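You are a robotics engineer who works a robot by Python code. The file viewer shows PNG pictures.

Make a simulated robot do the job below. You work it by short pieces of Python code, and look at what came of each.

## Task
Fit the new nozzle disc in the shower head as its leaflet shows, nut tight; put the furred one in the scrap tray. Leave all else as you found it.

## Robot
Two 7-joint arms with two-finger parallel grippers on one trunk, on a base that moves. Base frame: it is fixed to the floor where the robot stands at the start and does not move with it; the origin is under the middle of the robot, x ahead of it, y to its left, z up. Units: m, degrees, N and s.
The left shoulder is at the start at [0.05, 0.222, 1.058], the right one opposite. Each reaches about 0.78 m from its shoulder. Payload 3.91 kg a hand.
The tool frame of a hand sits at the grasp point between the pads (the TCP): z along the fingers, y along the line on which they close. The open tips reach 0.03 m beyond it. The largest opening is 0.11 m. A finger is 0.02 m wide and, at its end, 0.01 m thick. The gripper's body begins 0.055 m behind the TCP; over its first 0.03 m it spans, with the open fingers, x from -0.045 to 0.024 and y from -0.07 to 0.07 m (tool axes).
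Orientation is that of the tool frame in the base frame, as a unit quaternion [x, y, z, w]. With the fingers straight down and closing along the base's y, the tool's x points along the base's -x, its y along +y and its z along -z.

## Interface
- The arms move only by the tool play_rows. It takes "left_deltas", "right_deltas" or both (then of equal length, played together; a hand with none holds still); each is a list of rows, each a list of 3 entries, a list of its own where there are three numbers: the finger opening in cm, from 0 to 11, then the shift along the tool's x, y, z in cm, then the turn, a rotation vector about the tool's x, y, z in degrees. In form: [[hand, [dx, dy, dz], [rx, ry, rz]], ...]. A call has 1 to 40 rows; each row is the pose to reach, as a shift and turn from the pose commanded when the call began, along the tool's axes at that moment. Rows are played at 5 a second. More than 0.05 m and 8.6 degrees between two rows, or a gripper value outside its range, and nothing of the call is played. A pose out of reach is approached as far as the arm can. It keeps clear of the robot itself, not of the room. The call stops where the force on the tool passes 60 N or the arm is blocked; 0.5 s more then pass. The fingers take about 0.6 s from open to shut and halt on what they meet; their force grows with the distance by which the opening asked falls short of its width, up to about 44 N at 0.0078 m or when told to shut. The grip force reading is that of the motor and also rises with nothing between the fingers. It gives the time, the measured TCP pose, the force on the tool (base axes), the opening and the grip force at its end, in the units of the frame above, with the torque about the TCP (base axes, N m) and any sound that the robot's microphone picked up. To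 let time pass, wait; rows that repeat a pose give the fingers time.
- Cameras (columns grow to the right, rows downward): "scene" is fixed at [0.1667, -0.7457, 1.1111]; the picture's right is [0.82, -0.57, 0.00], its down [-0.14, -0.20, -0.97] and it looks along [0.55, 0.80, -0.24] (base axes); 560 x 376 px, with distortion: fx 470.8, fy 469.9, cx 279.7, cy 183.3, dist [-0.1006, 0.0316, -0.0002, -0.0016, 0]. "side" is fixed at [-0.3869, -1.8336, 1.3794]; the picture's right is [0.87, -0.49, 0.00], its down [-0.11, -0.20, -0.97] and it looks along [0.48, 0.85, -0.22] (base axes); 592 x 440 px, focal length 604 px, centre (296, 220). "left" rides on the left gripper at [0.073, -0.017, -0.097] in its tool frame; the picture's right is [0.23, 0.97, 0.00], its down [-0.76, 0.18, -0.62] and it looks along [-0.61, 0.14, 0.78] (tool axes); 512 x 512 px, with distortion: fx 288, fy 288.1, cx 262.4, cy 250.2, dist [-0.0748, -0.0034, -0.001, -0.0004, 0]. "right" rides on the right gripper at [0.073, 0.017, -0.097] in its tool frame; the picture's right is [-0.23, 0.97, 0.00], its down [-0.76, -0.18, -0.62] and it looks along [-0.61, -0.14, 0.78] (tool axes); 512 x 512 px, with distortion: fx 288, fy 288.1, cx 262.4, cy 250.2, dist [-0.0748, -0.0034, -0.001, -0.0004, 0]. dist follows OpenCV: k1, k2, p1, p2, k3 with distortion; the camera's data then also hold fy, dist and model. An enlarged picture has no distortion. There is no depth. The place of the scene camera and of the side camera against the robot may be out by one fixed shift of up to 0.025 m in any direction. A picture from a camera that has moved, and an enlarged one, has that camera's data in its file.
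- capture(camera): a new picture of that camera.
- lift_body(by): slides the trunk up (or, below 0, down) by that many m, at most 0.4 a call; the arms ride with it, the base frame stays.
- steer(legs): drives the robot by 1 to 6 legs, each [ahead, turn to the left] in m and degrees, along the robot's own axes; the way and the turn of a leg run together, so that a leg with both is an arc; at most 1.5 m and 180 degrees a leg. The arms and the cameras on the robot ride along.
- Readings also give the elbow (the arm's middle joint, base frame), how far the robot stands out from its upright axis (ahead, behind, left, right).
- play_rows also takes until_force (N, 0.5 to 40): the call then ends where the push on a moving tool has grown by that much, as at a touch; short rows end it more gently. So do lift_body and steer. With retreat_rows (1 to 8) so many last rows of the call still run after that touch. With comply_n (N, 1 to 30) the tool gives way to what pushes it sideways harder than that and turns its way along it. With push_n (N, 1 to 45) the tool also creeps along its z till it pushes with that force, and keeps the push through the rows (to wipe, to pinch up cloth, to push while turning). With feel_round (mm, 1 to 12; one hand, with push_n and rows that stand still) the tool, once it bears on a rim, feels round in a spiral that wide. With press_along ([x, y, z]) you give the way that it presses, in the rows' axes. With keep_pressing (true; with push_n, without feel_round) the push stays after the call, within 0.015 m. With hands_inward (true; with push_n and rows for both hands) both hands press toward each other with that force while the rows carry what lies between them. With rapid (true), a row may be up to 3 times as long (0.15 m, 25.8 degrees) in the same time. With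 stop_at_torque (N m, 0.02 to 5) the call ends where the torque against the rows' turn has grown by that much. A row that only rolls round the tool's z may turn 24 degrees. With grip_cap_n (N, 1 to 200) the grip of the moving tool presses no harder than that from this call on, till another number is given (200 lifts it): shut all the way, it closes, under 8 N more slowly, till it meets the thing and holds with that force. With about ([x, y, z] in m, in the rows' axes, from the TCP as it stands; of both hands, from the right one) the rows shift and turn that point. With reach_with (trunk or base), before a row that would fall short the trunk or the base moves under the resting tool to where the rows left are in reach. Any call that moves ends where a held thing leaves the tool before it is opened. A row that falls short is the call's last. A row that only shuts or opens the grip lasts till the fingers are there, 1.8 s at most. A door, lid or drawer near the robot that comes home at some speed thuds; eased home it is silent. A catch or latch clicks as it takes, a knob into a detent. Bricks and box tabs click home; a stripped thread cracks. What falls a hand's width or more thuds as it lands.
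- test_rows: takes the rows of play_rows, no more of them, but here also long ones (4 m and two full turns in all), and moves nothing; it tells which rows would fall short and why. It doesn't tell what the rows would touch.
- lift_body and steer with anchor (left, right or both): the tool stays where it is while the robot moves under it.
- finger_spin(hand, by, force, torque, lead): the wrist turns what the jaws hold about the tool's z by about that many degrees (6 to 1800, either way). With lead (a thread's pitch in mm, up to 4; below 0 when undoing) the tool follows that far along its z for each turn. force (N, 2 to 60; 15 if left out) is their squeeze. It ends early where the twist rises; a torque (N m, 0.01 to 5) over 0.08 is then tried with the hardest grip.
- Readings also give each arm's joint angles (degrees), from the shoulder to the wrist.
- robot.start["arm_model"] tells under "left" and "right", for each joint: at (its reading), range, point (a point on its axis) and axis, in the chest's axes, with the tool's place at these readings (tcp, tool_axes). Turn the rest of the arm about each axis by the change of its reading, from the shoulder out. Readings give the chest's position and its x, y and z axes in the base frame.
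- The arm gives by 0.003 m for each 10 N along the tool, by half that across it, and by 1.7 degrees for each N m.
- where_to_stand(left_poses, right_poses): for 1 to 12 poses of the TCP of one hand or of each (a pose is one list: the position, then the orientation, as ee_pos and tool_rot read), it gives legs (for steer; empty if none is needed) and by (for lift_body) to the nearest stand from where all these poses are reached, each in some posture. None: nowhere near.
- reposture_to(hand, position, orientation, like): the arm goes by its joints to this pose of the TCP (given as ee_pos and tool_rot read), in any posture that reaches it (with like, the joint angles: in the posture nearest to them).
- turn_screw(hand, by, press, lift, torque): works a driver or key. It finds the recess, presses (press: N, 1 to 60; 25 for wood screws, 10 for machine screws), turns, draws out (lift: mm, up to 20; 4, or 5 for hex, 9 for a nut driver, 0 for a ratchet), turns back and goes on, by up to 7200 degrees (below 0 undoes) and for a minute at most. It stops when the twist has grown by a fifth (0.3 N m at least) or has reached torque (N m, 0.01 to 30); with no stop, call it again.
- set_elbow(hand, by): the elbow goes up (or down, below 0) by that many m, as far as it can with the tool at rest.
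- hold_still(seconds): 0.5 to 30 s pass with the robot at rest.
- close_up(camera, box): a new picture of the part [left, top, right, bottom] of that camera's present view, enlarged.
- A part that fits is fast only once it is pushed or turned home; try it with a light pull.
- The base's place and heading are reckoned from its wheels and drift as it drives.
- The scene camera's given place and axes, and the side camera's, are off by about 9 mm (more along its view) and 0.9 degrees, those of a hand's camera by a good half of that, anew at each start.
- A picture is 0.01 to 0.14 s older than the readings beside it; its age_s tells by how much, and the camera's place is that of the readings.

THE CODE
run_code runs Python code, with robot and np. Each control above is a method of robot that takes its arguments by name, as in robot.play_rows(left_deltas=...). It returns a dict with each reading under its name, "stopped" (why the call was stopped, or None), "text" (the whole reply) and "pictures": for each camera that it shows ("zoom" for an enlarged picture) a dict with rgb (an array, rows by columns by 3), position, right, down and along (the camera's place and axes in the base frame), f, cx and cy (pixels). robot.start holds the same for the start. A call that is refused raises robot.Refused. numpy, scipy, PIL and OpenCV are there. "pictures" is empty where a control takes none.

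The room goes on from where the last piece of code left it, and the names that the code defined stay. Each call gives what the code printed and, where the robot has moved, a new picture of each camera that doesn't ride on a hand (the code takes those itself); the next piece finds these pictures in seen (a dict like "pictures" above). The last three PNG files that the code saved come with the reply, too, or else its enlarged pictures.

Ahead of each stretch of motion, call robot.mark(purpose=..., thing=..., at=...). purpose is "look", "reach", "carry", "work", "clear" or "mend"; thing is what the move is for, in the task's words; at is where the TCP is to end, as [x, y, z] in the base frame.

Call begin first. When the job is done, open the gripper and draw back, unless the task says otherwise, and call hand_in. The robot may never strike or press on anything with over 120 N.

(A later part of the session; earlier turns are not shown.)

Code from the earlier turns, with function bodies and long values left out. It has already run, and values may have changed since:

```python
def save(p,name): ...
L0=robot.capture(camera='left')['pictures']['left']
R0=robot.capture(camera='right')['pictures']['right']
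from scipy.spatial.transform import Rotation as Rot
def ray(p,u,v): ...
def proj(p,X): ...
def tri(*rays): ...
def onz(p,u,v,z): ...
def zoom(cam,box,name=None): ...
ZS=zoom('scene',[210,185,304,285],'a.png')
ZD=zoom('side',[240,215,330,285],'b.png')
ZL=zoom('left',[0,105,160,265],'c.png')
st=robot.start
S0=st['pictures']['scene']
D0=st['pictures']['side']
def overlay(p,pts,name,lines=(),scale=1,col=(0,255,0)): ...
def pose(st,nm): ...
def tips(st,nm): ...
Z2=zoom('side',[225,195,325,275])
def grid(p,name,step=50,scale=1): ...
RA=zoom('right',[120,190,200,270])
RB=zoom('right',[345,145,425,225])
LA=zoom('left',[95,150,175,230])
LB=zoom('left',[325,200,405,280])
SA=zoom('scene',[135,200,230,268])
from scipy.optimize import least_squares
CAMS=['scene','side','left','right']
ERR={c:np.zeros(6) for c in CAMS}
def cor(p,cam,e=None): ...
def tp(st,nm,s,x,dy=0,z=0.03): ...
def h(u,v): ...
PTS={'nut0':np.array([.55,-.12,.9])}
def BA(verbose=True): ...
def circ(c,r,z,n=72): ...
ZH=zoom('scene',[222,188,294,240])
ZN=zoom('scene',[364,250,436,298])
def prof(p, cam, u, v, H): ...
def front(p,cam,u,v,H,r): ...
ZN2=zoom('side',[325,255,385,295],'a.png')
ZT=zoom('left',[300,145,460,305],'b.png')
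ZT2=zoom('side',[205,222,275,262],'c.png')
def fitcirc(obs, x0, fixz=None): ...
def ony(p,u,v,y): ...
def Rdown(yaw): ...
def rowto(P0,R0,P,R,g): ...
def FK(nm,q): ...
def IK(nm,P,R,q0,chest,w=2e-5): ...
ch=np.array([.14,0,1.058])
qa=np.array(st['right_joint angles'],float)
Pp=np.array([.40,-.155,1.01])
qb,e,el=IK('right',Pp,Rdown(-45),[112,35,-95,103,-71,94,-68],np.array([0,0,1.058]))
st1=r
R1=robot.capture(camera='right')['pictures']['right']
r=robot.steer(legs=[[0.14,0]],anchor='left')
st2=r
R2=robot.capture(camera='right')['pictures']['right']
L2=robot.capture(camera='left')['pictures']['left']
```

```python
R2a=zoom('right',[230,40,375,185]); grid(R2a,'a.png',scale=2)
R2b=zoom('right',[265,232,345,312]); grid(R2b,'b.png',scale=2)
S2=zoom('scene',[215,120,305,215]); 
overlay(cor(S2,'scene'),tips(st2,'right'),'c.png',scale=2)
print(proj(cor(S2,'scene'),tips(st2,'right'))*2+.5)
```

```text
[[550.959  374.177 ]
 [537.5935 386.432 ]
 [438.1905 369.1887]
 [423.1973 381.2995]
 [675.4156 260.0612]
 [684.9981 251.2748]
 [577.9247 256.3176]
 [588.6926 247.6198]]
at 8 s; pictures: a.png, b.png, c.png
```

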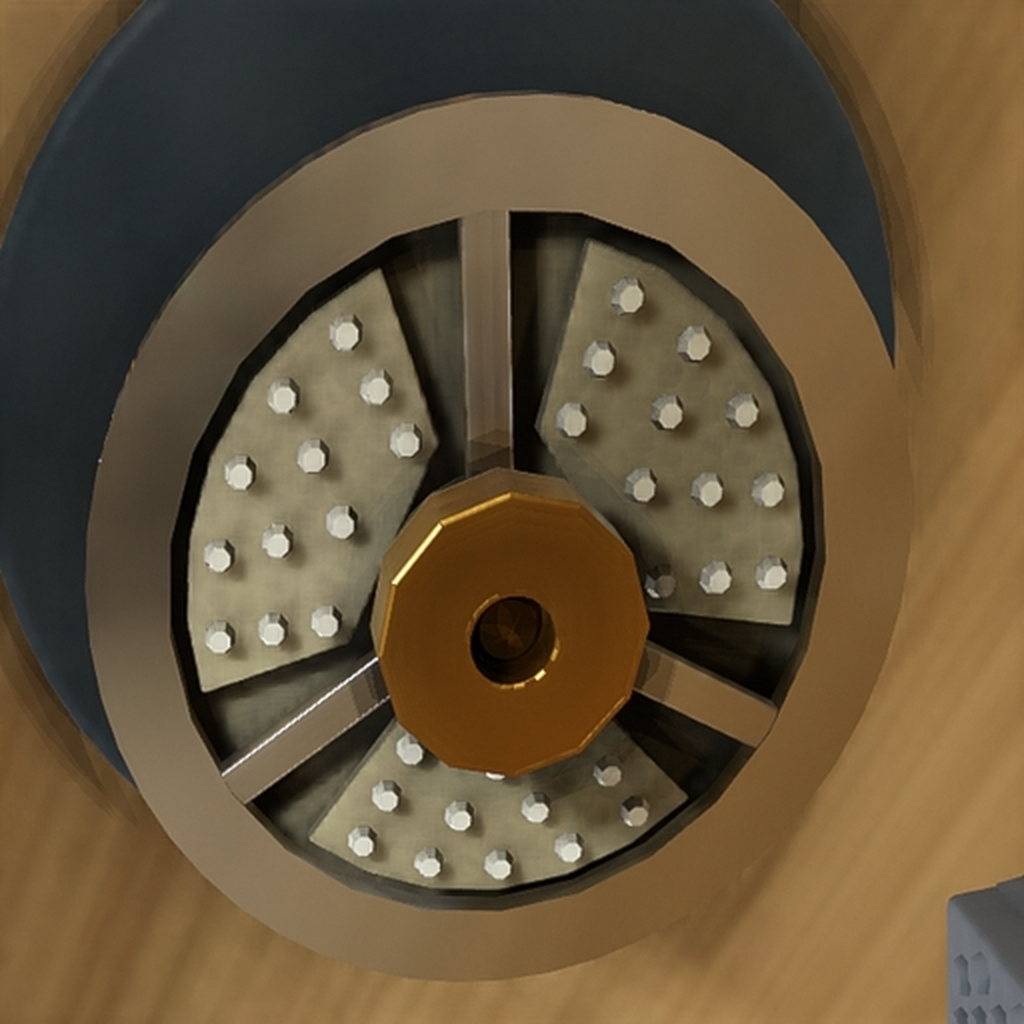

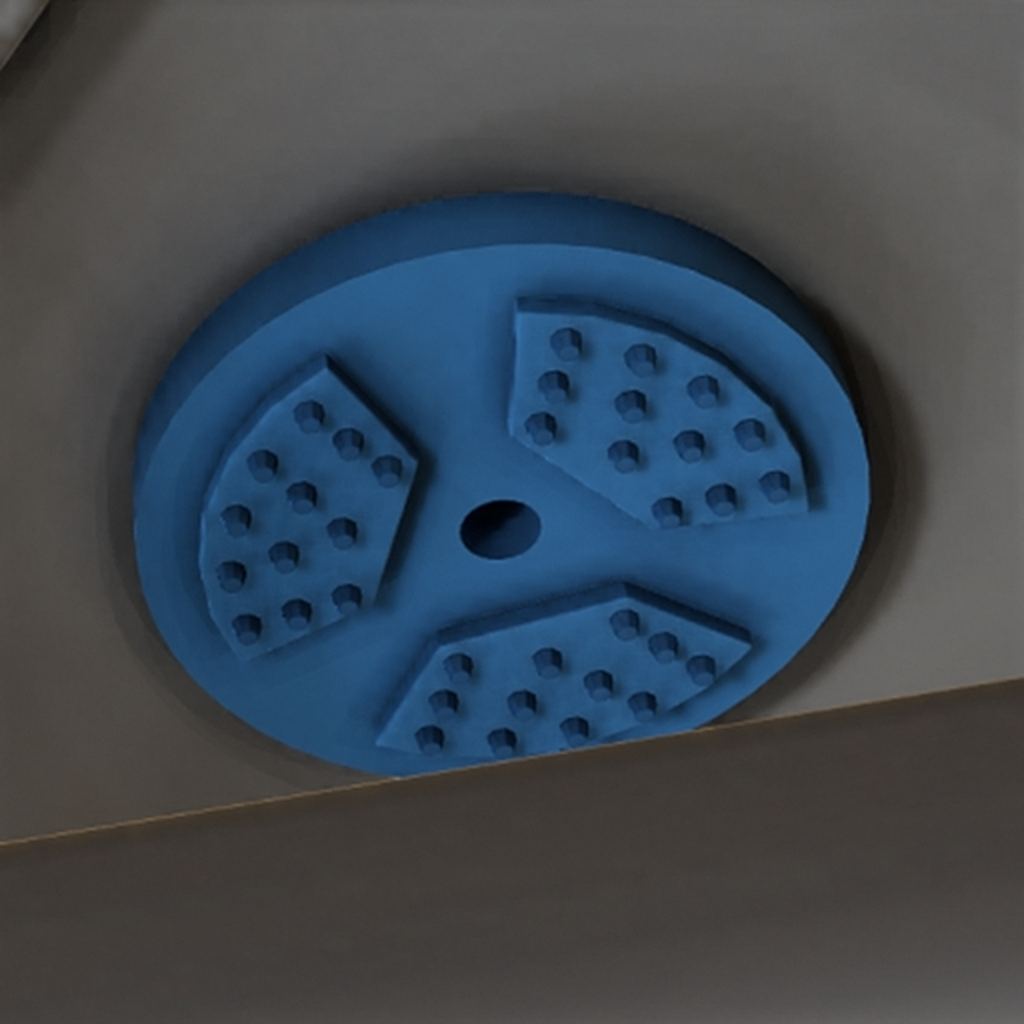

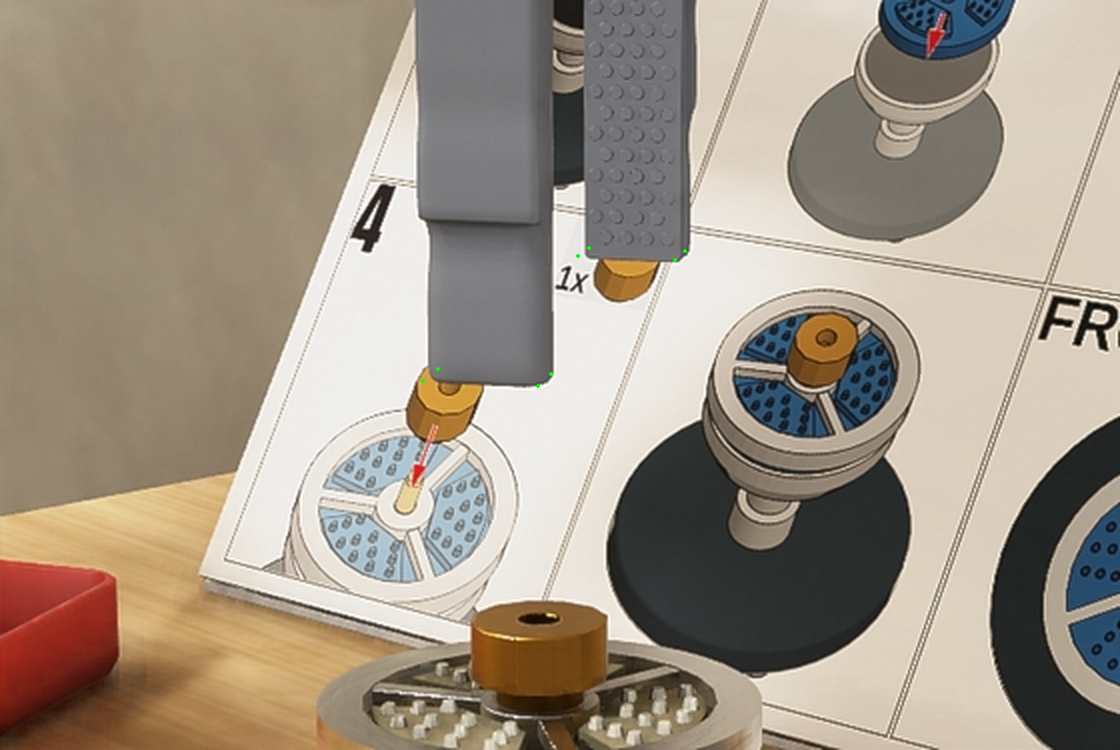

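```python
FP=np.zeros(3)
class Tip:
    def __init__(s,st,nm,side,sx): s.P,s.R=pose(st,nm); s.w=st[nm+'_grip_width']/2; s.side=side; s.sx=sx
    def __call__(s,fp): return s.P+s.R@np.array([s.sx*(.01+fp[0]),s.side*(s.w+fp[1]),.03+fp[2]])
OBS=[('right',RA,Tip(st,'right',-1,-1),342,327,3),('right',RA,Tip(st,'right',-1,1),249,149,3),
      ('right',RB,Tip(st,'right',1,-1),160,366,3),('right',RB,Tip(st,'right',1,1),160,151,3),
      ('left',LA,Tip(st,'left',-1,-1),314,372,3),('left',LA,Tip(st,'left',-1,1),307,163,3),
      ('left',LB,Tip(st,'left',1,-1),126,308,3),('left',LB,Tip(st,'left',1,1),221,134,3),
      ('scene',SA,Tip(st,'right',1,1),*h(208,270),3),('scene',SA,Tip(st,'right',1,-1),*h(396,237),3),('scene',SA,Tip(st,'right',-1,1),*h(669,646),3),
      ('side',Z2,Tip(st,'right',1,1),*h(216,508),1.5),('side',Z2,Tip(st,'right',1,-1),*h(283,502),1.5),('side',Z2,Tip(st,'right',-1,1),*h(402,603),1.5),
      ('side',Z2,Tip(st,'left',1,1),*h(48,147),1.5),('side',Z2,Tip(st,'left',1,-1),*h(104,142),1.5),
      ('scene',ZS,'nut0',281.5,50,1),('side',ZD,'nut0',294,129,1),('left',ZL,'nut0',52,383,2),
      ('right',R2a,'nut0',*h(514,641),1.5),('right',R2b,'new0',*h(500,529),2),('scene',ZN,'new0',*h(550,339),2),('side',ZN2,'new0',256,185,1.5),
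      ('scene',S2,Tip(st2,'right',1,1),*h(586,257),1.5),('scene',S2,Tip(st2,'right',1,-1),*h(682,261),1.5),('scene',S2,Tip(st2,'right',-1,-1),*h(553,374),1.5),
      ('left',ZT,'scrapP',305,92,3),('side',ZT2,'scrapP',131,238,3)]
PTS['new0']=np.array([.7,-.294,.809]);PTS['scrapP']=np.array([.4667,.2226,.8139])
def BA(verbose=True):
    global FP
    names=list(PTS)
    def un(x):
        return {c:x[6+6*i:12+6*i] for i,c in enumerate(CAMS)},{n:x[30+3*i:33+3*i] for i,n in enumerate(names)}
    def f(x):
        E,Pn=un(x); out=[]; cache={}
        for cam,p,X,u,v,s in OBS:
            X=Pn[X] if isinstance(X,str) else X(x[3:6]) if callable(X) else X
            if id(p) not in cache: cache[id(p)]=cor(p,cam,E[cam])
            out+=list((proj(cache[id(p)],X)[0]-[u,v])/s)
        out+=list(x[:3]/.014)+list(x[3:6]/.0006)
        for c,p in(('scene',S0),('side',D0)):
            A=np.array([p['right'],p['down'],p['along']])
            out+=list((E[c][:3]-A@x[:3])/[.005,.005,.008])+list(E[c][3:]/np.radians(.55))
        for c in('left','right'): out+=list(E[c][:3]/[.003,.003,.004])+list(E[c][3:]/np.radians(.35))
        return np.array(out)
    x0=np.concatenate([np.zeros(3),FP]+[ERR[c] for c in CAMS]+[PTS[n] for n in names])
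    s=least_squares(f,x0,x_scale=.001)
    E,Pn=un(s.x); C=np.linalg.pinv(s.jac.T@s.jac); sd=np.sqrt(np.diag(C)); FP=s.x[3:6].copy()
    for c in CAMS: ERR[c]=E[c].copy()
    for n in names: PTS[n]=Pn[n].copy()
    if verbose:
        print('shift',s.x[:3],'FP',FP*1000)
        for c in CAMS: print(c,E[c][:3]*1000,np.degrees(E[c][3:]))
        for i,n in enumerate(names): print(n,Pn[n],sd[30+3*i:33+3*i]*1000)
        print([(o[0][:2],o[2] if isinstance(o[2],str) else 't',a) for o,a in zip(OBS,np.round(s.fun[:2*len(OBS)].reshape(-1,2),1).tolist())])
BA()
```

```text
shift [ 0.0181  0.0125 -0.0011] FP [-0.3225  0.3479  0.1359]
scene [ 6.7068 -7.2603 16.9922] [-0.2456 -0.4821 -0.0188]
side [12.1445 -0.4037 28.6363] [0.861  0.2428 0.2123]
left [ 6.1579 -1.0418 -2.2615] [ 0.2971 -0.243  -0.1355]
right [-2.3612  2.1436 -4.2377] [ 0.0777 -0.0149  0.2504]
nut0 [ 0.5514 -0.1217  0.9091] [0.368  0.4127 0.778 ]
new0 [ 0.6957 -0.2964  0.8113] [1.1948 1.1458 1.2203]
scrapP [0.4652 0.221  0.8154] [1.2916 2.152  2.0981]
[('ri', 't', [-0.1, -0.1]), ('ri', 't', [-0.8, 0.3]), ('ri', 't', [-0.2, -1.0]), ('ri', 't', [-0.1, 0.3]), ('le', 't', [0.1, 1.1]), ('le', 't', [0.3, 0.1]), ('le', 't', [0.4, 0.1]), ('le', 't', [-0.2, -0.9]), ('sc', 't', [0.4, 0.3]), ('sc', 't', [0.4, -0.1]), ('sc', 't', [-0.3, -0.4]), ('si', 't', [0.5, 0.7]), ('si', 't', [0.4, -0.3]), ('si', 't', [0.0, 0.3]), ('si', 't', [0.4, -0.5]), ('si', 't', [0.4, -0.7]), ('sc', 'nut0', [-1.0, -0.0]), ('si', 'nut0', [-0.8, 0.6]), ('le', 'nut0', [-0.5, -1.0]), ('ri', 'nut0', [1.3, 1.0]), ('ri', 'new0', [-0.1, -0.4]), ('sc', 'new0', [0.4, 0.1]), ('si', 'new0', [-0.1, -0.4]), ('sc', 't', [0.5, -0.0]), ('sc', 't', [-0.1, -0.2]), ('sc', 't', [0.1, 0.3]), ('le', 'scrapP', [-0.1, 0.1]), ('si', 'scrapP', [-0.2, 0.0])]
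at 8 s; pictures: none, as the robot has not moved
```

```python
from scipy.interpolate import PchipInterpolator
CMD={'left':[np.array([.4598,.0707,.999]),Rdown(0),11.],'right':[np.array(st2['right_ee_pos']),Rot.from_quat(st2['right_tool_rot']),11.]}
LAST=st2
def yawof(R):
    y=R.apply([0,1,0]); return np.degrees(np.arctan2(-y[0],y[1]))
def sync(r,nm):
    CMD[nm][0]=np.array(r[nm+'_ee_pos']);CMD[nm][1]=Rot.from_quat(r[nm+'_tool_rot'])
def path(nm,wps,n=None,v=3.0,w=7.0):
    # wps: (pos, yaw or Rotation, opening); smooth path through them, eased at both ends
    P0,R0_,g0=CMD[nm]
    Ps=[P0];Rs=[np.zeros(3)];gs=[g0]
    for P,y,g in wps:
        R=y if isinstance(y,Rot) else Rdown(y)
        Ps.append(np.array(P,float));Rs.append(np.degrees((R0_.inv()*R).as_rotvec()));gs.append(g)
    Ps=np.array(Ps);Rs=np.array(Rs)
    seg=np.maximum(np.maximum(np.linalg.norm(np.diff(Ps,axis=0),axis=1)*100/v,np.linalg.norm(np.diff(Rs,axis=0),axis=1)/w),.3)
    s=np.concatenate([[0],np.cumsum(seg)])
    F=PchipInterpolator(s,np.column_stack([Ps,Rs,gs]))
    N=n or max(2,int(np.ceil(s[-1]*1.25))+1)
    while True:
        t=np.arange(1,N+1)/N; e=.5*t+.5*(t*t*(3-2*t))
        X=F(e*s[-1]); A=np.vstack([F(0),X]); d=np.diff(A,axis=0)
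        if np.linalg.norm(d[:,:3],axis=1).max()<.048 and np.linalg.norm(d[:,3:6],axis=1).max()<8.4: break
        N+=1
    rows=[[float(np.clip(x[6],0,11)),[float(a) for a in R0_.inv().apply(x[:3]-P0)*100],[float(a) for a in x[3:6]]] for x in X]
    return rows
def brief(r,hands=('left','right')):
    print('t',r['time_s'],'stopped:',r['stopped'])
    for nm in hands:
        R=Rot.from_quat(r[nm+'_tool_rot'])
        print(' ',nm,r[nm+'_ee_pos'],'yaw %.1f'%yawof(R),'z',np.round(R.apply([0,0,1]),3),'err',np.round((np.array(r[nm+'_ee_pos'])-CMD[nm][0])*1000,1),'F',r[nm+'_ft_force'],'M',r[nm+'_moment'],'w',r[nm+'_grip_width'],r[nm+'_grasp_force'],'q',r[nm+'_joint angles'])
    known=set(st.keys())
    for l in r['text'].split('\n'):
        if l.split(':')[0] not in known: print('  >',l)
def play(left=None,right=None,**kw):
    global LAST
    a={}
    n=max(len(x) for x in(left,right) if x)
    for nm,rows in(('left',left),('right',right)):
        if rows: a[nm+'_deltas']=rows+[rows[-1]]*(n-len(rows))
    r=robot.play_rows(**a,**kw); LAST=r
    for nm,rows in(('left',left),('right',right)):
        if rows:
            P0,R0_,_=CMD[nm]; g,d,rv=rows[-1]
            CMD[nm]=[P0+R0_.apply(np.array(d)/100),R0_*Rot.from_rotvec(np.radians(rv)),g]
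    brief(r,[nm for nm,rows in(('left',left),('right',right)) if rows])
    if r['stopped'] or 'push_n' in kw or 'comply_n' in kw:
        for nm,rows in(('left',left),('right',right)):
            if rows: sync(r,nm)
    return r
H=PTS['nut0'][:2].copy()
def ang(p,cam,uv,z,c): 
    X=onz(cor(p,cam),*h(*uv),z)[:2]-c; return round(np.degrees(np.arctan2(X[1],X[0])),1),round(np.linalg.norm(X)*1000,1)
c=onz(cor(R2a,'right'),*h(514,641),.909)[:2]
print('nut corners',[ang(R2a,'right',uv,.909,c) for uv in[(512,492),(441,525),(393,585),(649,620),(512,777),(583,752)]])
c2=onz(cor(R2a,'right'),*h(514,641),.909)[:2]
print('spokes',[ang(R2a,'right',uv,.8925,c2) for uv in[(485,211),(233,787),(766,727)]])
r=play(right=path('right',[([H[0],H[1],.958],-45,5.0)]))
st3=r
R3=zoom('right',[185,120,395,330]); overlay(cor(R3,'right'),[PTS['nut0']],'a.png',scale=2)
S3=zoom('scene',[222,165,294,235]); overlay(cor(S3,'scene'),tips(st3,'right'),'b.png',scale=2)
print(proj(cor(R3,'right'),PTS['nut0'])*2+.5,proj(cor(S3,'scene'),tips(st3,'right'))*2+.5)
```

```text
nut corners [(np.float64(127.9), np.float64(14.0)), (np.float64(158.8), np.float64(13.7)), (np.float64(-171.2), np.float64(13.8)), (np.float64(40.3), np.float64(13.7)), (np.float64(-53.8), np.float64(13.9)), (np.float64(-21.5), np.float64(14.0))]
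spokes [(np.float64(128.4), np.float64(35.8)), (np.float64(-112.8), np.float64(35.4)), (np.float64(8.6), np.float64(34.9))]
t 9.3 stopped: None
  right [0.5527, -0.1217, 0.9584] yaw -45.0 z [-0.004 -0.    -1.   ] err [1.3 0.  0.4] F [-0.2, -0.5, -0.7] M [0.02, 0.0, 0.04] w 0.0499 0.1 q [106.4, 36.5, -93.2, 105.4, -75.4, 93.0, -66.0]
  > right joints allow a turn about the tool's z of: [260.0, -100.0]
[[400.9829 353.0429]] [[582.7511 277.618 ]
 [566.1635 295.6692]
 [446.1659 270.427 ]
 [427.8266 288.2864]
 [659.3157 194.2978]
 [673.5228 178.8372]
 [530.8494 187.9598]
 [546.569  172.6515]]
at 9 s; pictures: scene, side, a.png, b.png
```

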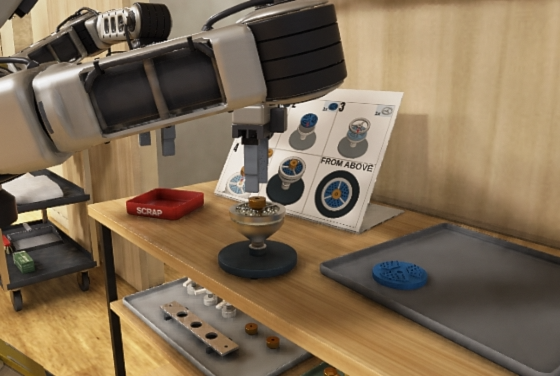

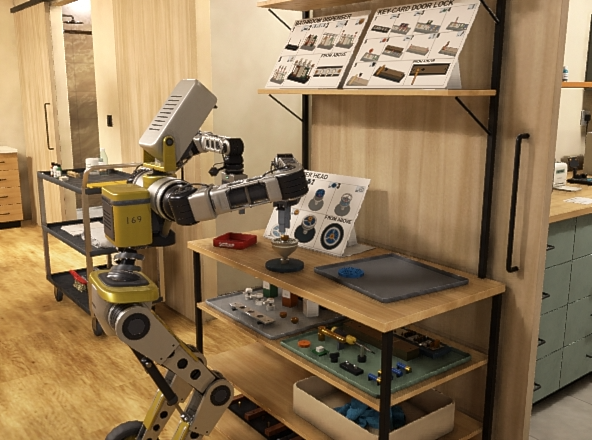

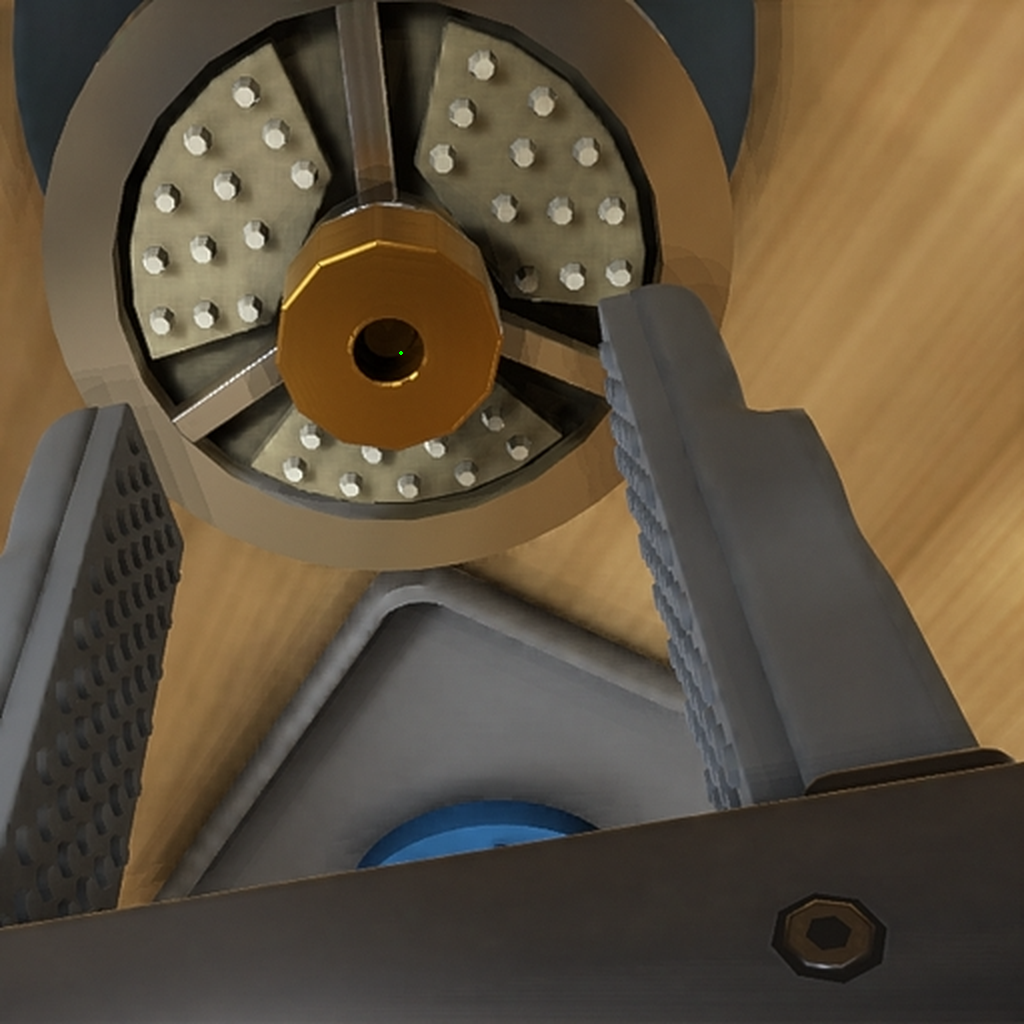

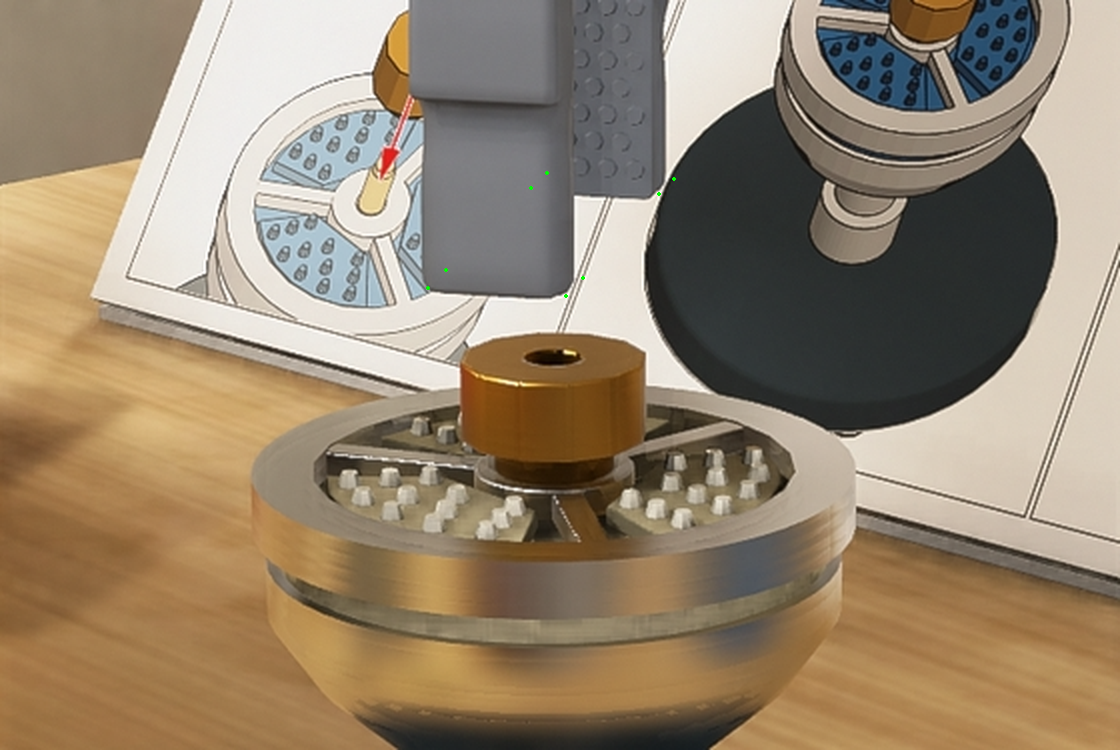

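```python
rr=robot.capture(camera='right'); print(rr.keys()); print(rr['text'])
def campose_tool(p,st,nm):
    P,R=pose(st,nm); return R.T@(p['position']-P),R.T@np.array([p['right'],p['down'],p['along']]).T
for p,s_ in((R0,st),(RA,st),(R1,st1),(R2,st2),(R2a,st2),(R3,st3),(rr['pictures']['right'],st3)):
    a,b=campose_tool(p,s_,'right'); print(a*1000,b[:,2],b[:,0])
R3b=zoom('right',[185,120,395,330]); overlay(cor(R3b,'right'),[PTS['nut0']],'a.png',scale=2)
print(R3b['position'],R3['position'])
S3b=zoom('scene',[222,165,294,235]); overlay(cor(S3b,'scene'),tips(st3,'right'),'b.png',scale=2)
```

```text
dict_keys(['stopped', 'text', 'taken', 'pictures'])
taken
[ 72.4  18.8 -96.7] [-0.6077 -0.1414  0.7815] [-0.2267  0.974  -0.0001]
[ 72.4  18.8 -96.7] [-0.6077 -0.1414  0.7815] [-0.2267  0.974  -0.0001]
[ 75.1409  18.1331 -96.3   ] [-0.6049 -0.144   0.7832] [-0.2309  0.973   0.0006]
[ 73.5532  17.8442 -97.1779] [-0.6055 -0.1399  0.7834] [-0.2266  0.9739 -0.0012]
[ 73.5532  17.8442 -97.1779] [-0.6055 -0.1399  0.7834] [-0.2266  0.9739 -0.0012]
[ 74.4689  15.5439 -97.4354] [-0.6079 -0.1427  0.781 ] [-0.2286  0.9735 -0.0002]
[ 74.4689  15.5439 -97.4354] [-0.6079 -0.1427  0.781 ] [-0.2286  0.9735 -0.0002]
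[ 0.5115 -0.058   1.056 ] [ 0.5115 -0.058   1.056 ]
at 9 s; pictures: a.png, b.png
```

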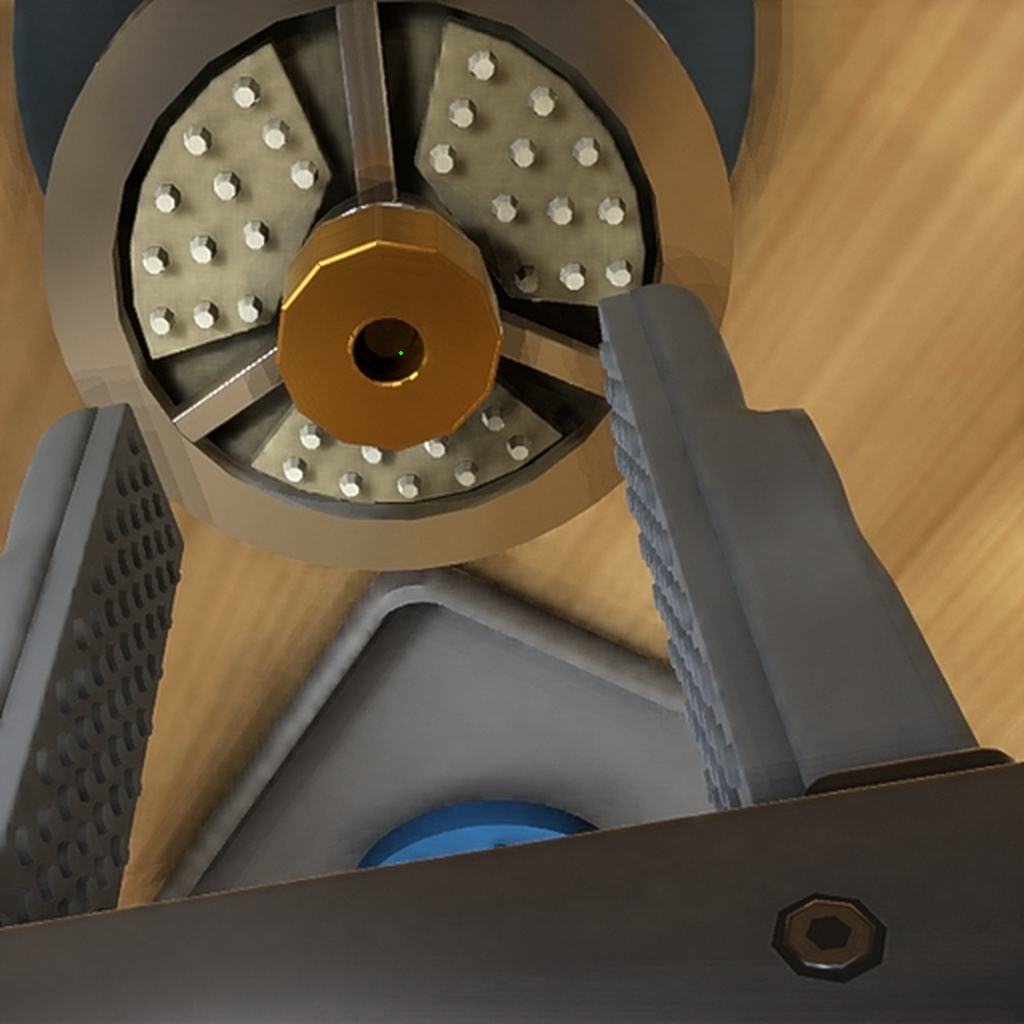

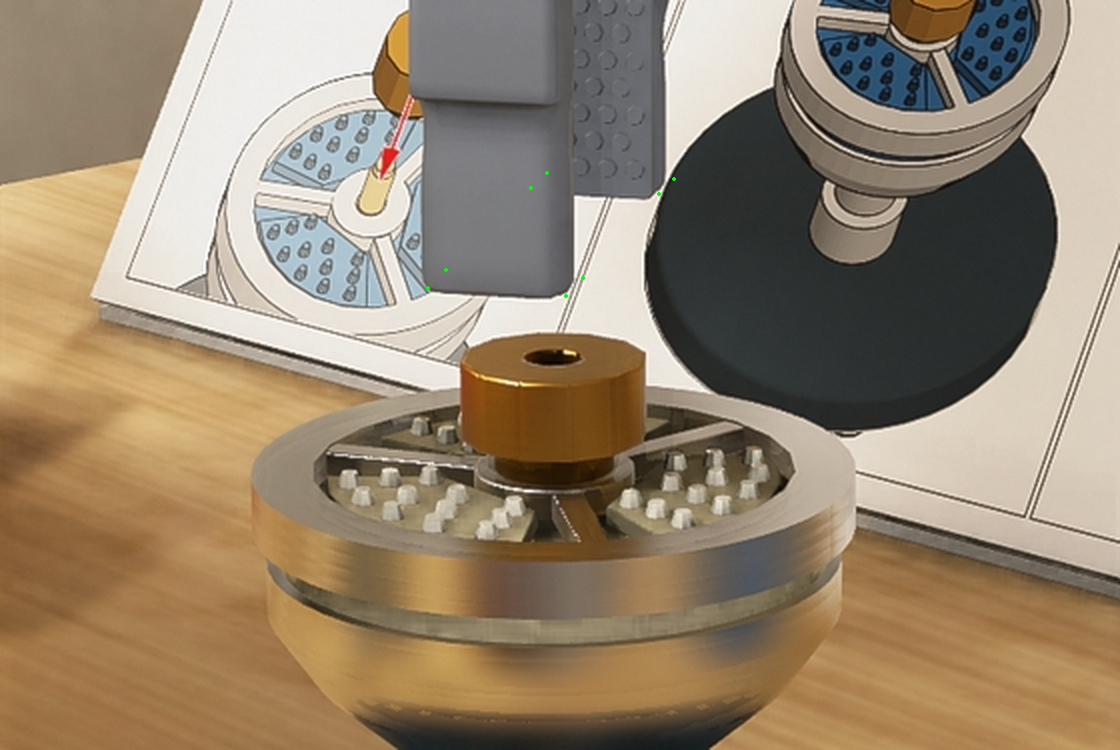

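```python
def _ax(al,ri):
    al=np.array(al)/np.linalg.norm(al);ri=np.array(ri)-al*(al@ri);ri/=np.linalg.norm(ri);return np.array([ri,np.cross(al,ri),al]).T
MOUNT={'right':(np.array([.073,.017,-.097]),_ax([-.6077,-.1414,.7815],[-.2267,.974,0])),'left':(np.array([.073,-.017,-.097]),_ax([-.6077,.1414,.7815],[.2267,.974,0]))}
STOPS={}
class Stop:
    def __init__(s,name,r,nm,pic=None,sp=.0007):
        s.nm=nm; s.P,s.R=pose(r,nm); s.w=r[nm+'_grip_width']/2; s.d=np.zeros(6); s.sp=sp; s.name=name
        if pic is not None:
            A=np.array([pic['right'],pic['down'],pic['along']]).T; Rc=Rot.from_matrix(A@MOUNT[nm][1].T)
            Pc=pic['position']-Rc.apply(MOUNT[nm][0])
            print(name,'cam-vs-tcp',np.round((Pc-s.P)*1000,1),np.round(np.degrees((Rc*Rot.from_matrix(s.R).inv()).as_rotvec()),2))
            s.P=.65*s.P+.35*Pc; s.R=Rot.from_matrix([s.R,Rc.as_matrix()]).mean().as_matrix()
        STOPS[name]=s
    def T(s,d=None):
        d=s.d if d is None else d
        return s.P+d[:3],Rot.from_rotvec(d[3:]).as_matrix()@s.R
    def cam(s,p,d=None,e=None):
        P,R=s.T(d); m,A=MOUNT[s.nm]; q=dict(p); q['position']=P+R@m; B=R@A
        q['right'],q['down'],q['along']=B[:,0],B[:,1],B[:,2]; return cor(q,s.nm,e)
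    def tool(s,X):
        P,R=s.T(); return R.T@(np.array(X)-P)
def V(view,p):
    return cor(p,view) if view in CAMS else STOPS[view].cam(p)
Stop('R0',st,'right',R0);Stop('L0',st,'left',L0);Stop('R2',st2,'right',R2);Stop('R3',st3,'right',R3)
T_=lambda *a:('tip',)+a
OBS=[('R0',RA,T_('R0',-1,-1),342,327,3),('R0',RA,T_('R0',-1,1),249,149,3),('R0',RB,T_('R0',1,-1),160,366,3),('R0',RB,T_('R0',1,1),160,151,3),
      ('L0',LA,T_('L0',-1,-1),314,372,3),('L0',LA,T_('L0',-1,1),307,163,3),('L0',LB,T_('L0',1,-1),126,308,3),('L0',LB,T_('L0',1,1),221,134,3),
      ('scene',SA,T_('R0',1,1),*h(208,270),2),('scene',SA,T_('R0',1,-1),*h(396,237),2),('scene',SA,T_('R0',-1,1),*h(669,646),2),
      ('side',Z2,T_('R0',1,1),*h(216,508),1.5),('side',Z2,T_('R0',1,-1),*h(283,502),1.5),('side',Z2,T_('R0',-1,1),*h(402,603),1.5),
      ('side',Z2,T_('L0',1,1),*h(48,147),1.5),('side',Z2,T_('L0',1,-1),*h(104,142),1.5),
      ('scene',ZH,'nut0',*h(550,149),1),('side',ZD,'nut0',294,129,1),('L0',ZL,'nut0',52,383,1.5),
      ('R2',R2a,'nut0',*h(514,641),1),('R2',R2b,'new0',*h(500,529),1.5),('scene',ZN,'new0',*h(550,339),1.5),('side',ZN2,'new0',256,185,1.5),
      ('scene',S2,T_('R2',1,1),*h(586,257),1.2),('scene',S2,T_('R2',1,-1),*h(682,261),1.2),('scene',S2,T_('R2',-1,-1),*h(553,374),1.2),
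      ('L0',ZT,'scrapP',305,92,3),('side',ZT2,'scrapP',131,238,3),
      ('R3',R3,'nut0',*h(389,351),1),('R3',R3,T_('R3',-1,1),*h(129,403),1.2),('R3',R3,T_('R3',-1,-1),*h(184,543),1.2),('R3',R3,T_('R3',1,1),*h(598,298),1.2),
      ('scene',S3,T_('R3',1,-1),*h(652,198),1.2),('scene',S3,T_('R3',-1,-1),*h(574,280),1.5)]
# nubs of the old disc, seen from two stops and the scene camera
for n,a,b,c in [('nA',(345,333),(246,93),(349,477)),('nB',(218,638),(161,322),(486,528)),('nC',(628,296),(482,66),None),('nD',(771,574),(620,274),None),('nE',(362,843),(294,471),(682,515)),('nF',(636,812),(518,449),(753,452))]:
    PTS[n]=onz(cor(R2a,'right'),*h(*a),.892)
    OBS+=[('R2',R2a,n,*h(*a),1),('R3',R3,n,*h(*b),1)]
    if c: OBS+=[('scene',S3,n,*h(*c),1.2)]
def BA(verbose=True,show=None):
    global FP
    names=list(PTS); sn=list(STOPS); k=30+3*len(names)
    def un(x):
        return {c:x[6+6*i:12+6*i] for i,c in enumerate(CAMS)},{n:x[30+3*i:33+3*i] for i,n in enumerate(names)},{n:x[k+6*i:k+6*i+6] for i,n in enumerate(sn)}
    def f(x):
        E,Pn,D=un(x); out=[]; cache={}; TT={n:STOPS[n].T(D[n]) for n in sn}; fp=x[3:6]
        for vw,p,X,u,v,s in OBS:
            if isinstance(X,str): X=Pn[X]
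            elif X[0]=='tip':
                P,R=TT[X[1]]; X=P+R@np.array([X[3]*(.01+fp[0]),X[2]*(STOPS[X[1]].w+fp[1]),.03+fp[2]])
            elif X[0]=='held':
                P,R=TT[X[1]]; X=P+R@Pn[X[2]]
            if id(p) not in cache: cache[id(p)]=cor(p,vw,E[vw]) if vw in CAMS else STOPS[vw].cam(p,D[vw],E[STOPS[vw].nm])
            out+=list((proj(cache[id(p)],X)[0]-[u,v])/s)
        out+=list(x[:3]/.014)+list(fp/.0006)
        for c,p in(('scene',S0),('side',D0)):
            A=np.array([p['right'],p['down'],p['along']])
            out+=list((E[c][:3]-A@x[:3])/[.005,.005,.008])+list(E[c][3:]/np.radians(.55))
        for c in('left','right'): out+=list(E[c][:3]/[.003,.003,.004])+list(E[c][3:]/np.radians(.35))
        for n in sn: out+=list(D[n][:3]/STOPS[n].sp)+list(D[n][3:]/np.radians(.13))
        return np.array(out)
    x0=np.concatenate([np.zeros(3),FP]+[ERR[c] for c in CAMS]+[PTS[n] for n in names]+[STOPS[n].d for n in sn])
    s=least_squares(f,x0,x_scale=.001,max_nfev=12)
    E,Pn,D=un(s.x); C=np.linalg.pinv(s.jac.T@s.jac); sd=np.sqrt(np.diag(C)); FP=s.x[3:6].copy()
    for c in CAMS: ERR[c]=E[c].copy()
    for n in names: PTS[n]=Pn[n].copy()
    for n in sn: STOPS[n].d=D[n].copy()
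    if verbose:
        print('shift',s.x[:3],'FP',FP*1000,'cost',s.cost)
        for c in CAMS: print(c,np.round(E[c][:3]*1000,1),np.round(np.degrees(E[c][3:]),2))
        for i,n in enumerate(names):
            if show is None or n in show: print(n,Pn[n],np.round(sd[30+3*i:33+3*i]*1000,1))
        for n in sn: print(n,STOPS[n].T()[0],np.round(D[n][:3]*1000,1),np.round(np.degrees(D[n][3:]),2))
        print('big:',[(o[0],o[2],a) for o,a in zip(OBS,np.round(s.fun[:2*len(OBS)].reshape(-1,2),1).tolist()) if max(map(abs,a))>1.5])
BA()
print('nut in tool',STOPS['R3'].tool(PTS['nut0'])*1000)
```

```text
R0 cam-vs-tcp [ 0.6  1.8 -0.3] [ 0.  0. -0.]
L0 cam-vs-tcp [ 0.6 -0.2 -1.3] [-0.09  0.02  0.14]
R2 cam-vs-tcp [ 0.1  1.3 -0.1] [0.19 0.04 0.  ]
R3 cam-vs-tcp [-2.2 -0.1  0.5] [-0.03 -0.02 -0.12]
shift [0.0142 0.0109 0.0009] FP [-0.2695  0.6374  0.1252] cost 14.158844189207638
scene [ 5.  -7.7 15.6] [-0.24 -0.31 -0.18]
side [ 8.4 -2.3 21.5] [0.82 0.37 0.03]
left [ 5.1 -2.2 -1.8] [-0.04  0.03 -0.37]
right [-0.5  2.7 -4.6] [ 0.23 -0.02  0.17]
nut0 [ 0.5528 -0.1212  0.9093] [0.5 0.5 0.8]
new0 [ 0.6978 -0.2962  0.8112] [1.2 1.2 1.3]
scrapP [0.4657 0.2221 0.8142] [1.5 2.2 2.2]
nA [ 0.5248 -0.1089  0.8924] [0.5 0.5 0.8]
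nB [ 0.5292 -0.1409  0.8923] [0.5 0.6 0.8]
nC [ 0.5471 -0.0913  0.8924] [0.6 0.6 1.8]
nD [ 0.5772 -0.1034  0.8918] [0.8 0.6 1.9]
nE [ 0.5558 -0.1516  0.8924] [0.5 0.6 0.8]
nF [ 0.5811 -0.1316  0.8924] [0.6 0.6 0.9]
R0 [ 0.3435 -0.3129  0.9769] [-0.4  0.  -0.1] [-0.    0.01  0.01]
L0 [0.4597 0.0705 0.9985] [-0.2 -0.1 -0.2] [-0.02 -0.01 -0.02]
R2 [ 0.5402 -0.1547  1.0094] [0.6 0.3 0.2] [ 0.02  0.01 -0.04]
R3 [ 0.5519 -0.122   0.9586] [-0.  -0.3  0. ] [-0.03  0.03  0.03]
big: []
nut in tool [-0.1815  1.414  49.2635]
at 9 s; pictures: none, as the robot has not moved
```

```python
def aim(stop,X):
    # commanded TCP position that brings the TCP to the world point X, as measured from that stop
    s=STOPS[stop]; return np.array(X)+s.off
STOPS['R3'].off=CMD['right'][0]-STOPS['R3'].T()[0]; print('off',STOPS['R3'].off)
Pn=aim('R3',PTS['nut0']+[0,0,.0185])
r=play(right=path('right',[(Pn,-67,4.0)],n=6))
r=play(right=[[0,[0,0,0],[0,0,0]]]*2,grip_cap_n=30)
st4=r
R4=zoom('right',[185,150,395,360],'a.png'); S4=zoom('scene',[222,175,294,235]); grid(S4,'b.png',scale=2)
```

```text
off [-0.0005  0.0003 -0.0006]
t 11.0 stopped: None
  right [0.5525, -0.1206, 0.9256] yaw -66.9 z [-0.004  0.001 -1.   ] err [ 0.2  0.3 -1.6] F [0.3, 0.3, -0.2] M [0.0, 0.0, -0.03] w 0.0398 0.1 q [104.7, 36.4, -97.2, 106.6, -78.0, 88.2, -43.7]
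  > right joints allow a turn about the tool's z of: [220.0, -130.0]
t 12.3 stopped: None
  right [0.5521, -0.1209, 0.9255] yaw -66.9 z [-0.006 -0.001 -1.   ] err [-0.2  0.  -1.7] F [-1.3, 1.8, 0.2] M [-0.01, -0.01, 0.03] w 0.0261 27.3 q [104.7, 36.5, -97.2, 106.7, -78.0, 88.3, -43.8]
  > left_mean force: [0.02, -0.09, 0.13]
  > right_mean force: [-0.35, -0.19, 0.04]
  > right joints allow a turn about the tool's z of: [220.0, -130.0]
at 12 s; pictures: scene, side, a.png, b.png
```

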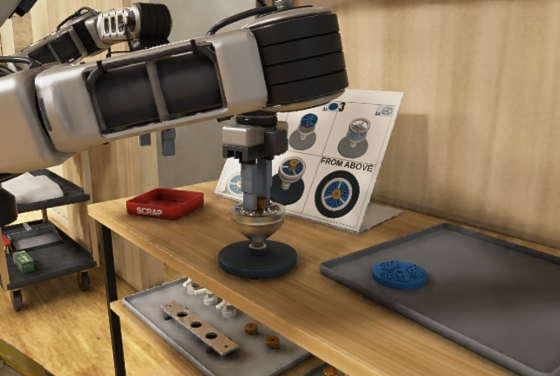

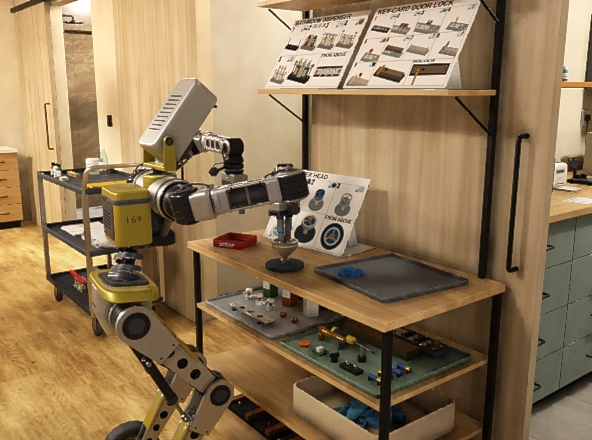

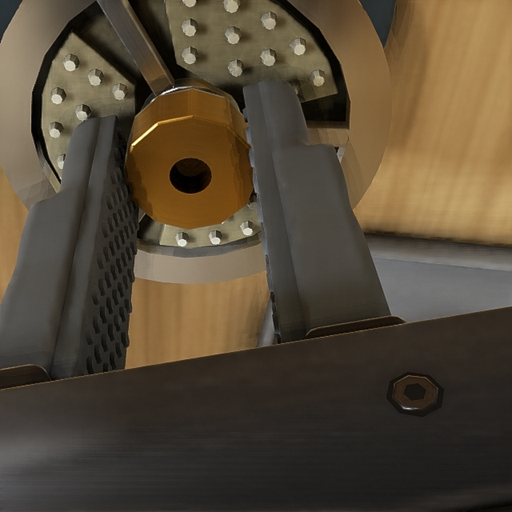

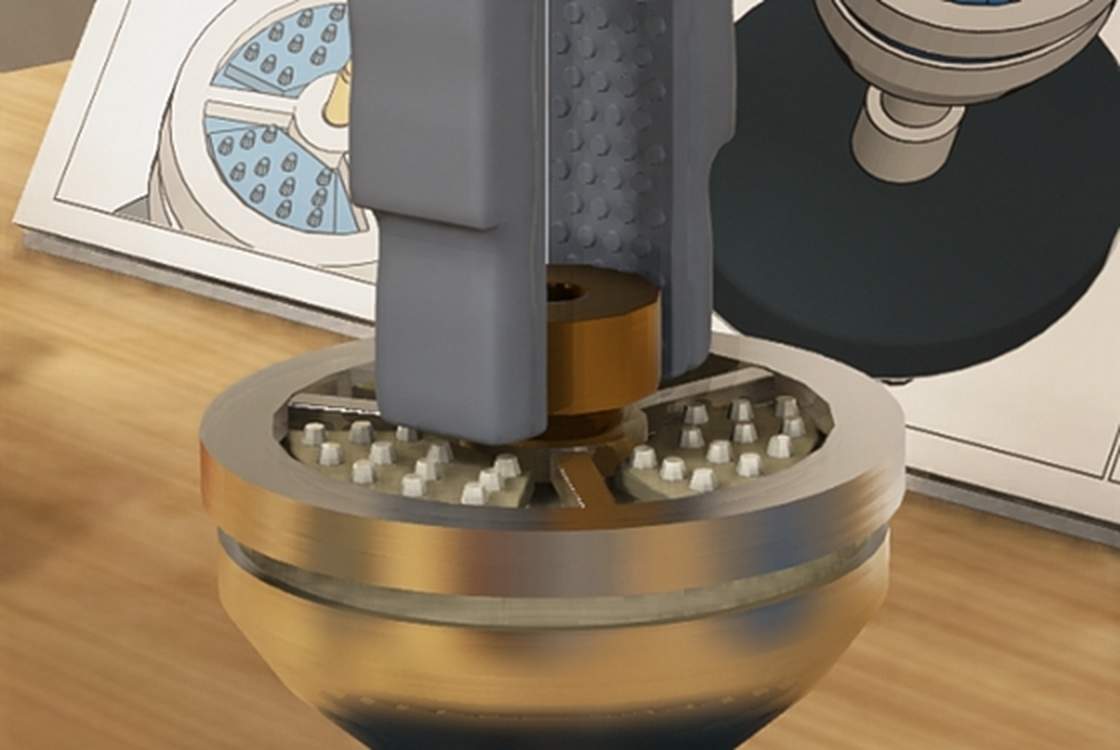

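```python
robot.mark(purpose='work',thing='nut',at=[float(a) for a in Pn])
r=play(right=[[0,[0,0,-.001*i],[0,0,-a]] for i,a in enumerate((2,5,9,13,17,20,22))],stop_at_torque=0.5)
st5=r
R5=zoom('right',[185,150,395,360],'a.png'); S5=zoom('scene',[222,175,294,235]); grid(S5,'b.png',scale=2); zoom('scene',[212,225,304,285],'c.png')
```

```text
t 14.0 stopped: None
  right [0.5517, -0.121, 0.9263] yaw -45.2 z [-0.002  0.001 -1.   ] err [-0.6 -0.1 -1. ] F [-3.5, -2.1, -2.8] M [0.03, -0.06, -0.05] w 0.0251 24.7 q [103.3, 36.7, -95.3, 107.0, -79.0, 89.4, -65.1]
  > right joints allow a turn about the tool's z of: [240.0, -100.0]
at 14 s; pictures: scene, side, a.png, b.png, c.png
```

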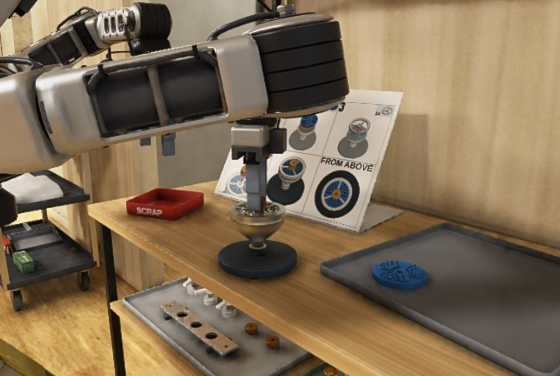

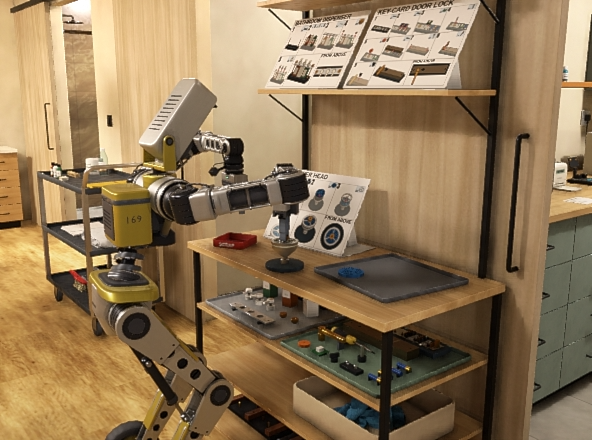

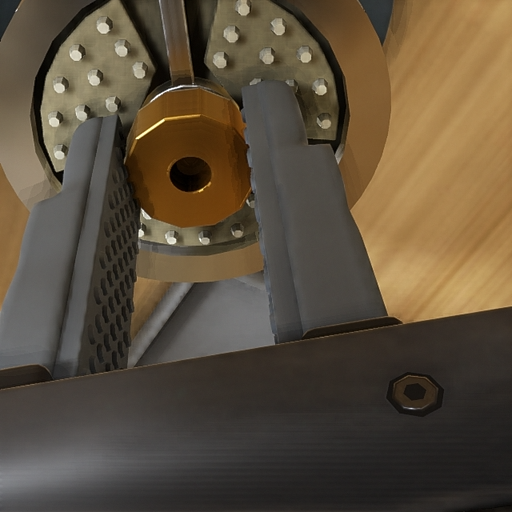

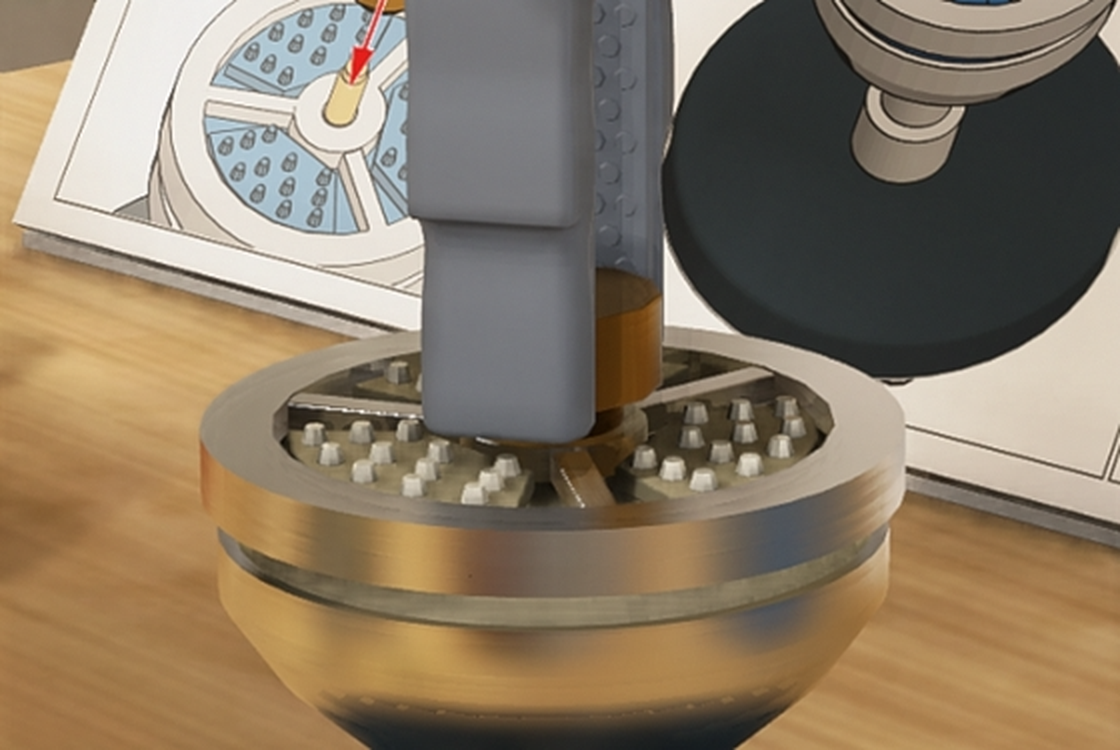

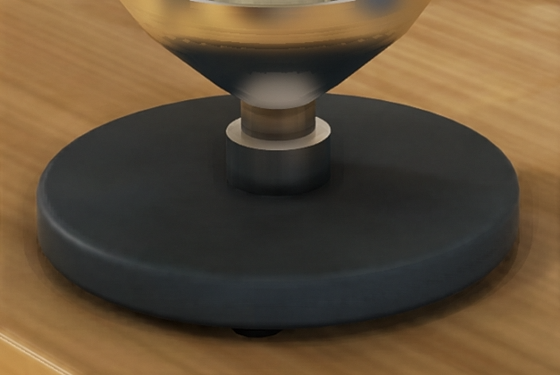

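```python
r=robot.finger_spin(hand='right',by=-540,force=15,lead=-1.5); brief(r,['right']); sync(r,'right'); st6=r
R6=zoom('right',[185,150,395,360],'a.png'); S6=zoom('scene',[222,175,294,235]); grid(S6,'b.png',scale=2)
```

```text
t 57.7 stopped: None
  right [0.5533, -0.1218, 0.9293] yaw -44.3 z [-0.012  0.003 -1.   ] err [ 1.  -0.9  2. ] F [-1.0, 1.2, -0.4] M [-0.03, -0.02, -0.02] w 0.0396 0.2 q [89.2, 35.8, -77.0, 106.1, -86.5, 102.3, -65.0]
  > left_mean force: [-0.09, 0.08, -0.13]
  > right_mean force: [-0.11, -0.27, -0.04]
  > fingers rolled: -540.0
  > strokes: 4
at 58 s; pictures: scene, side, a.png, b.png
```

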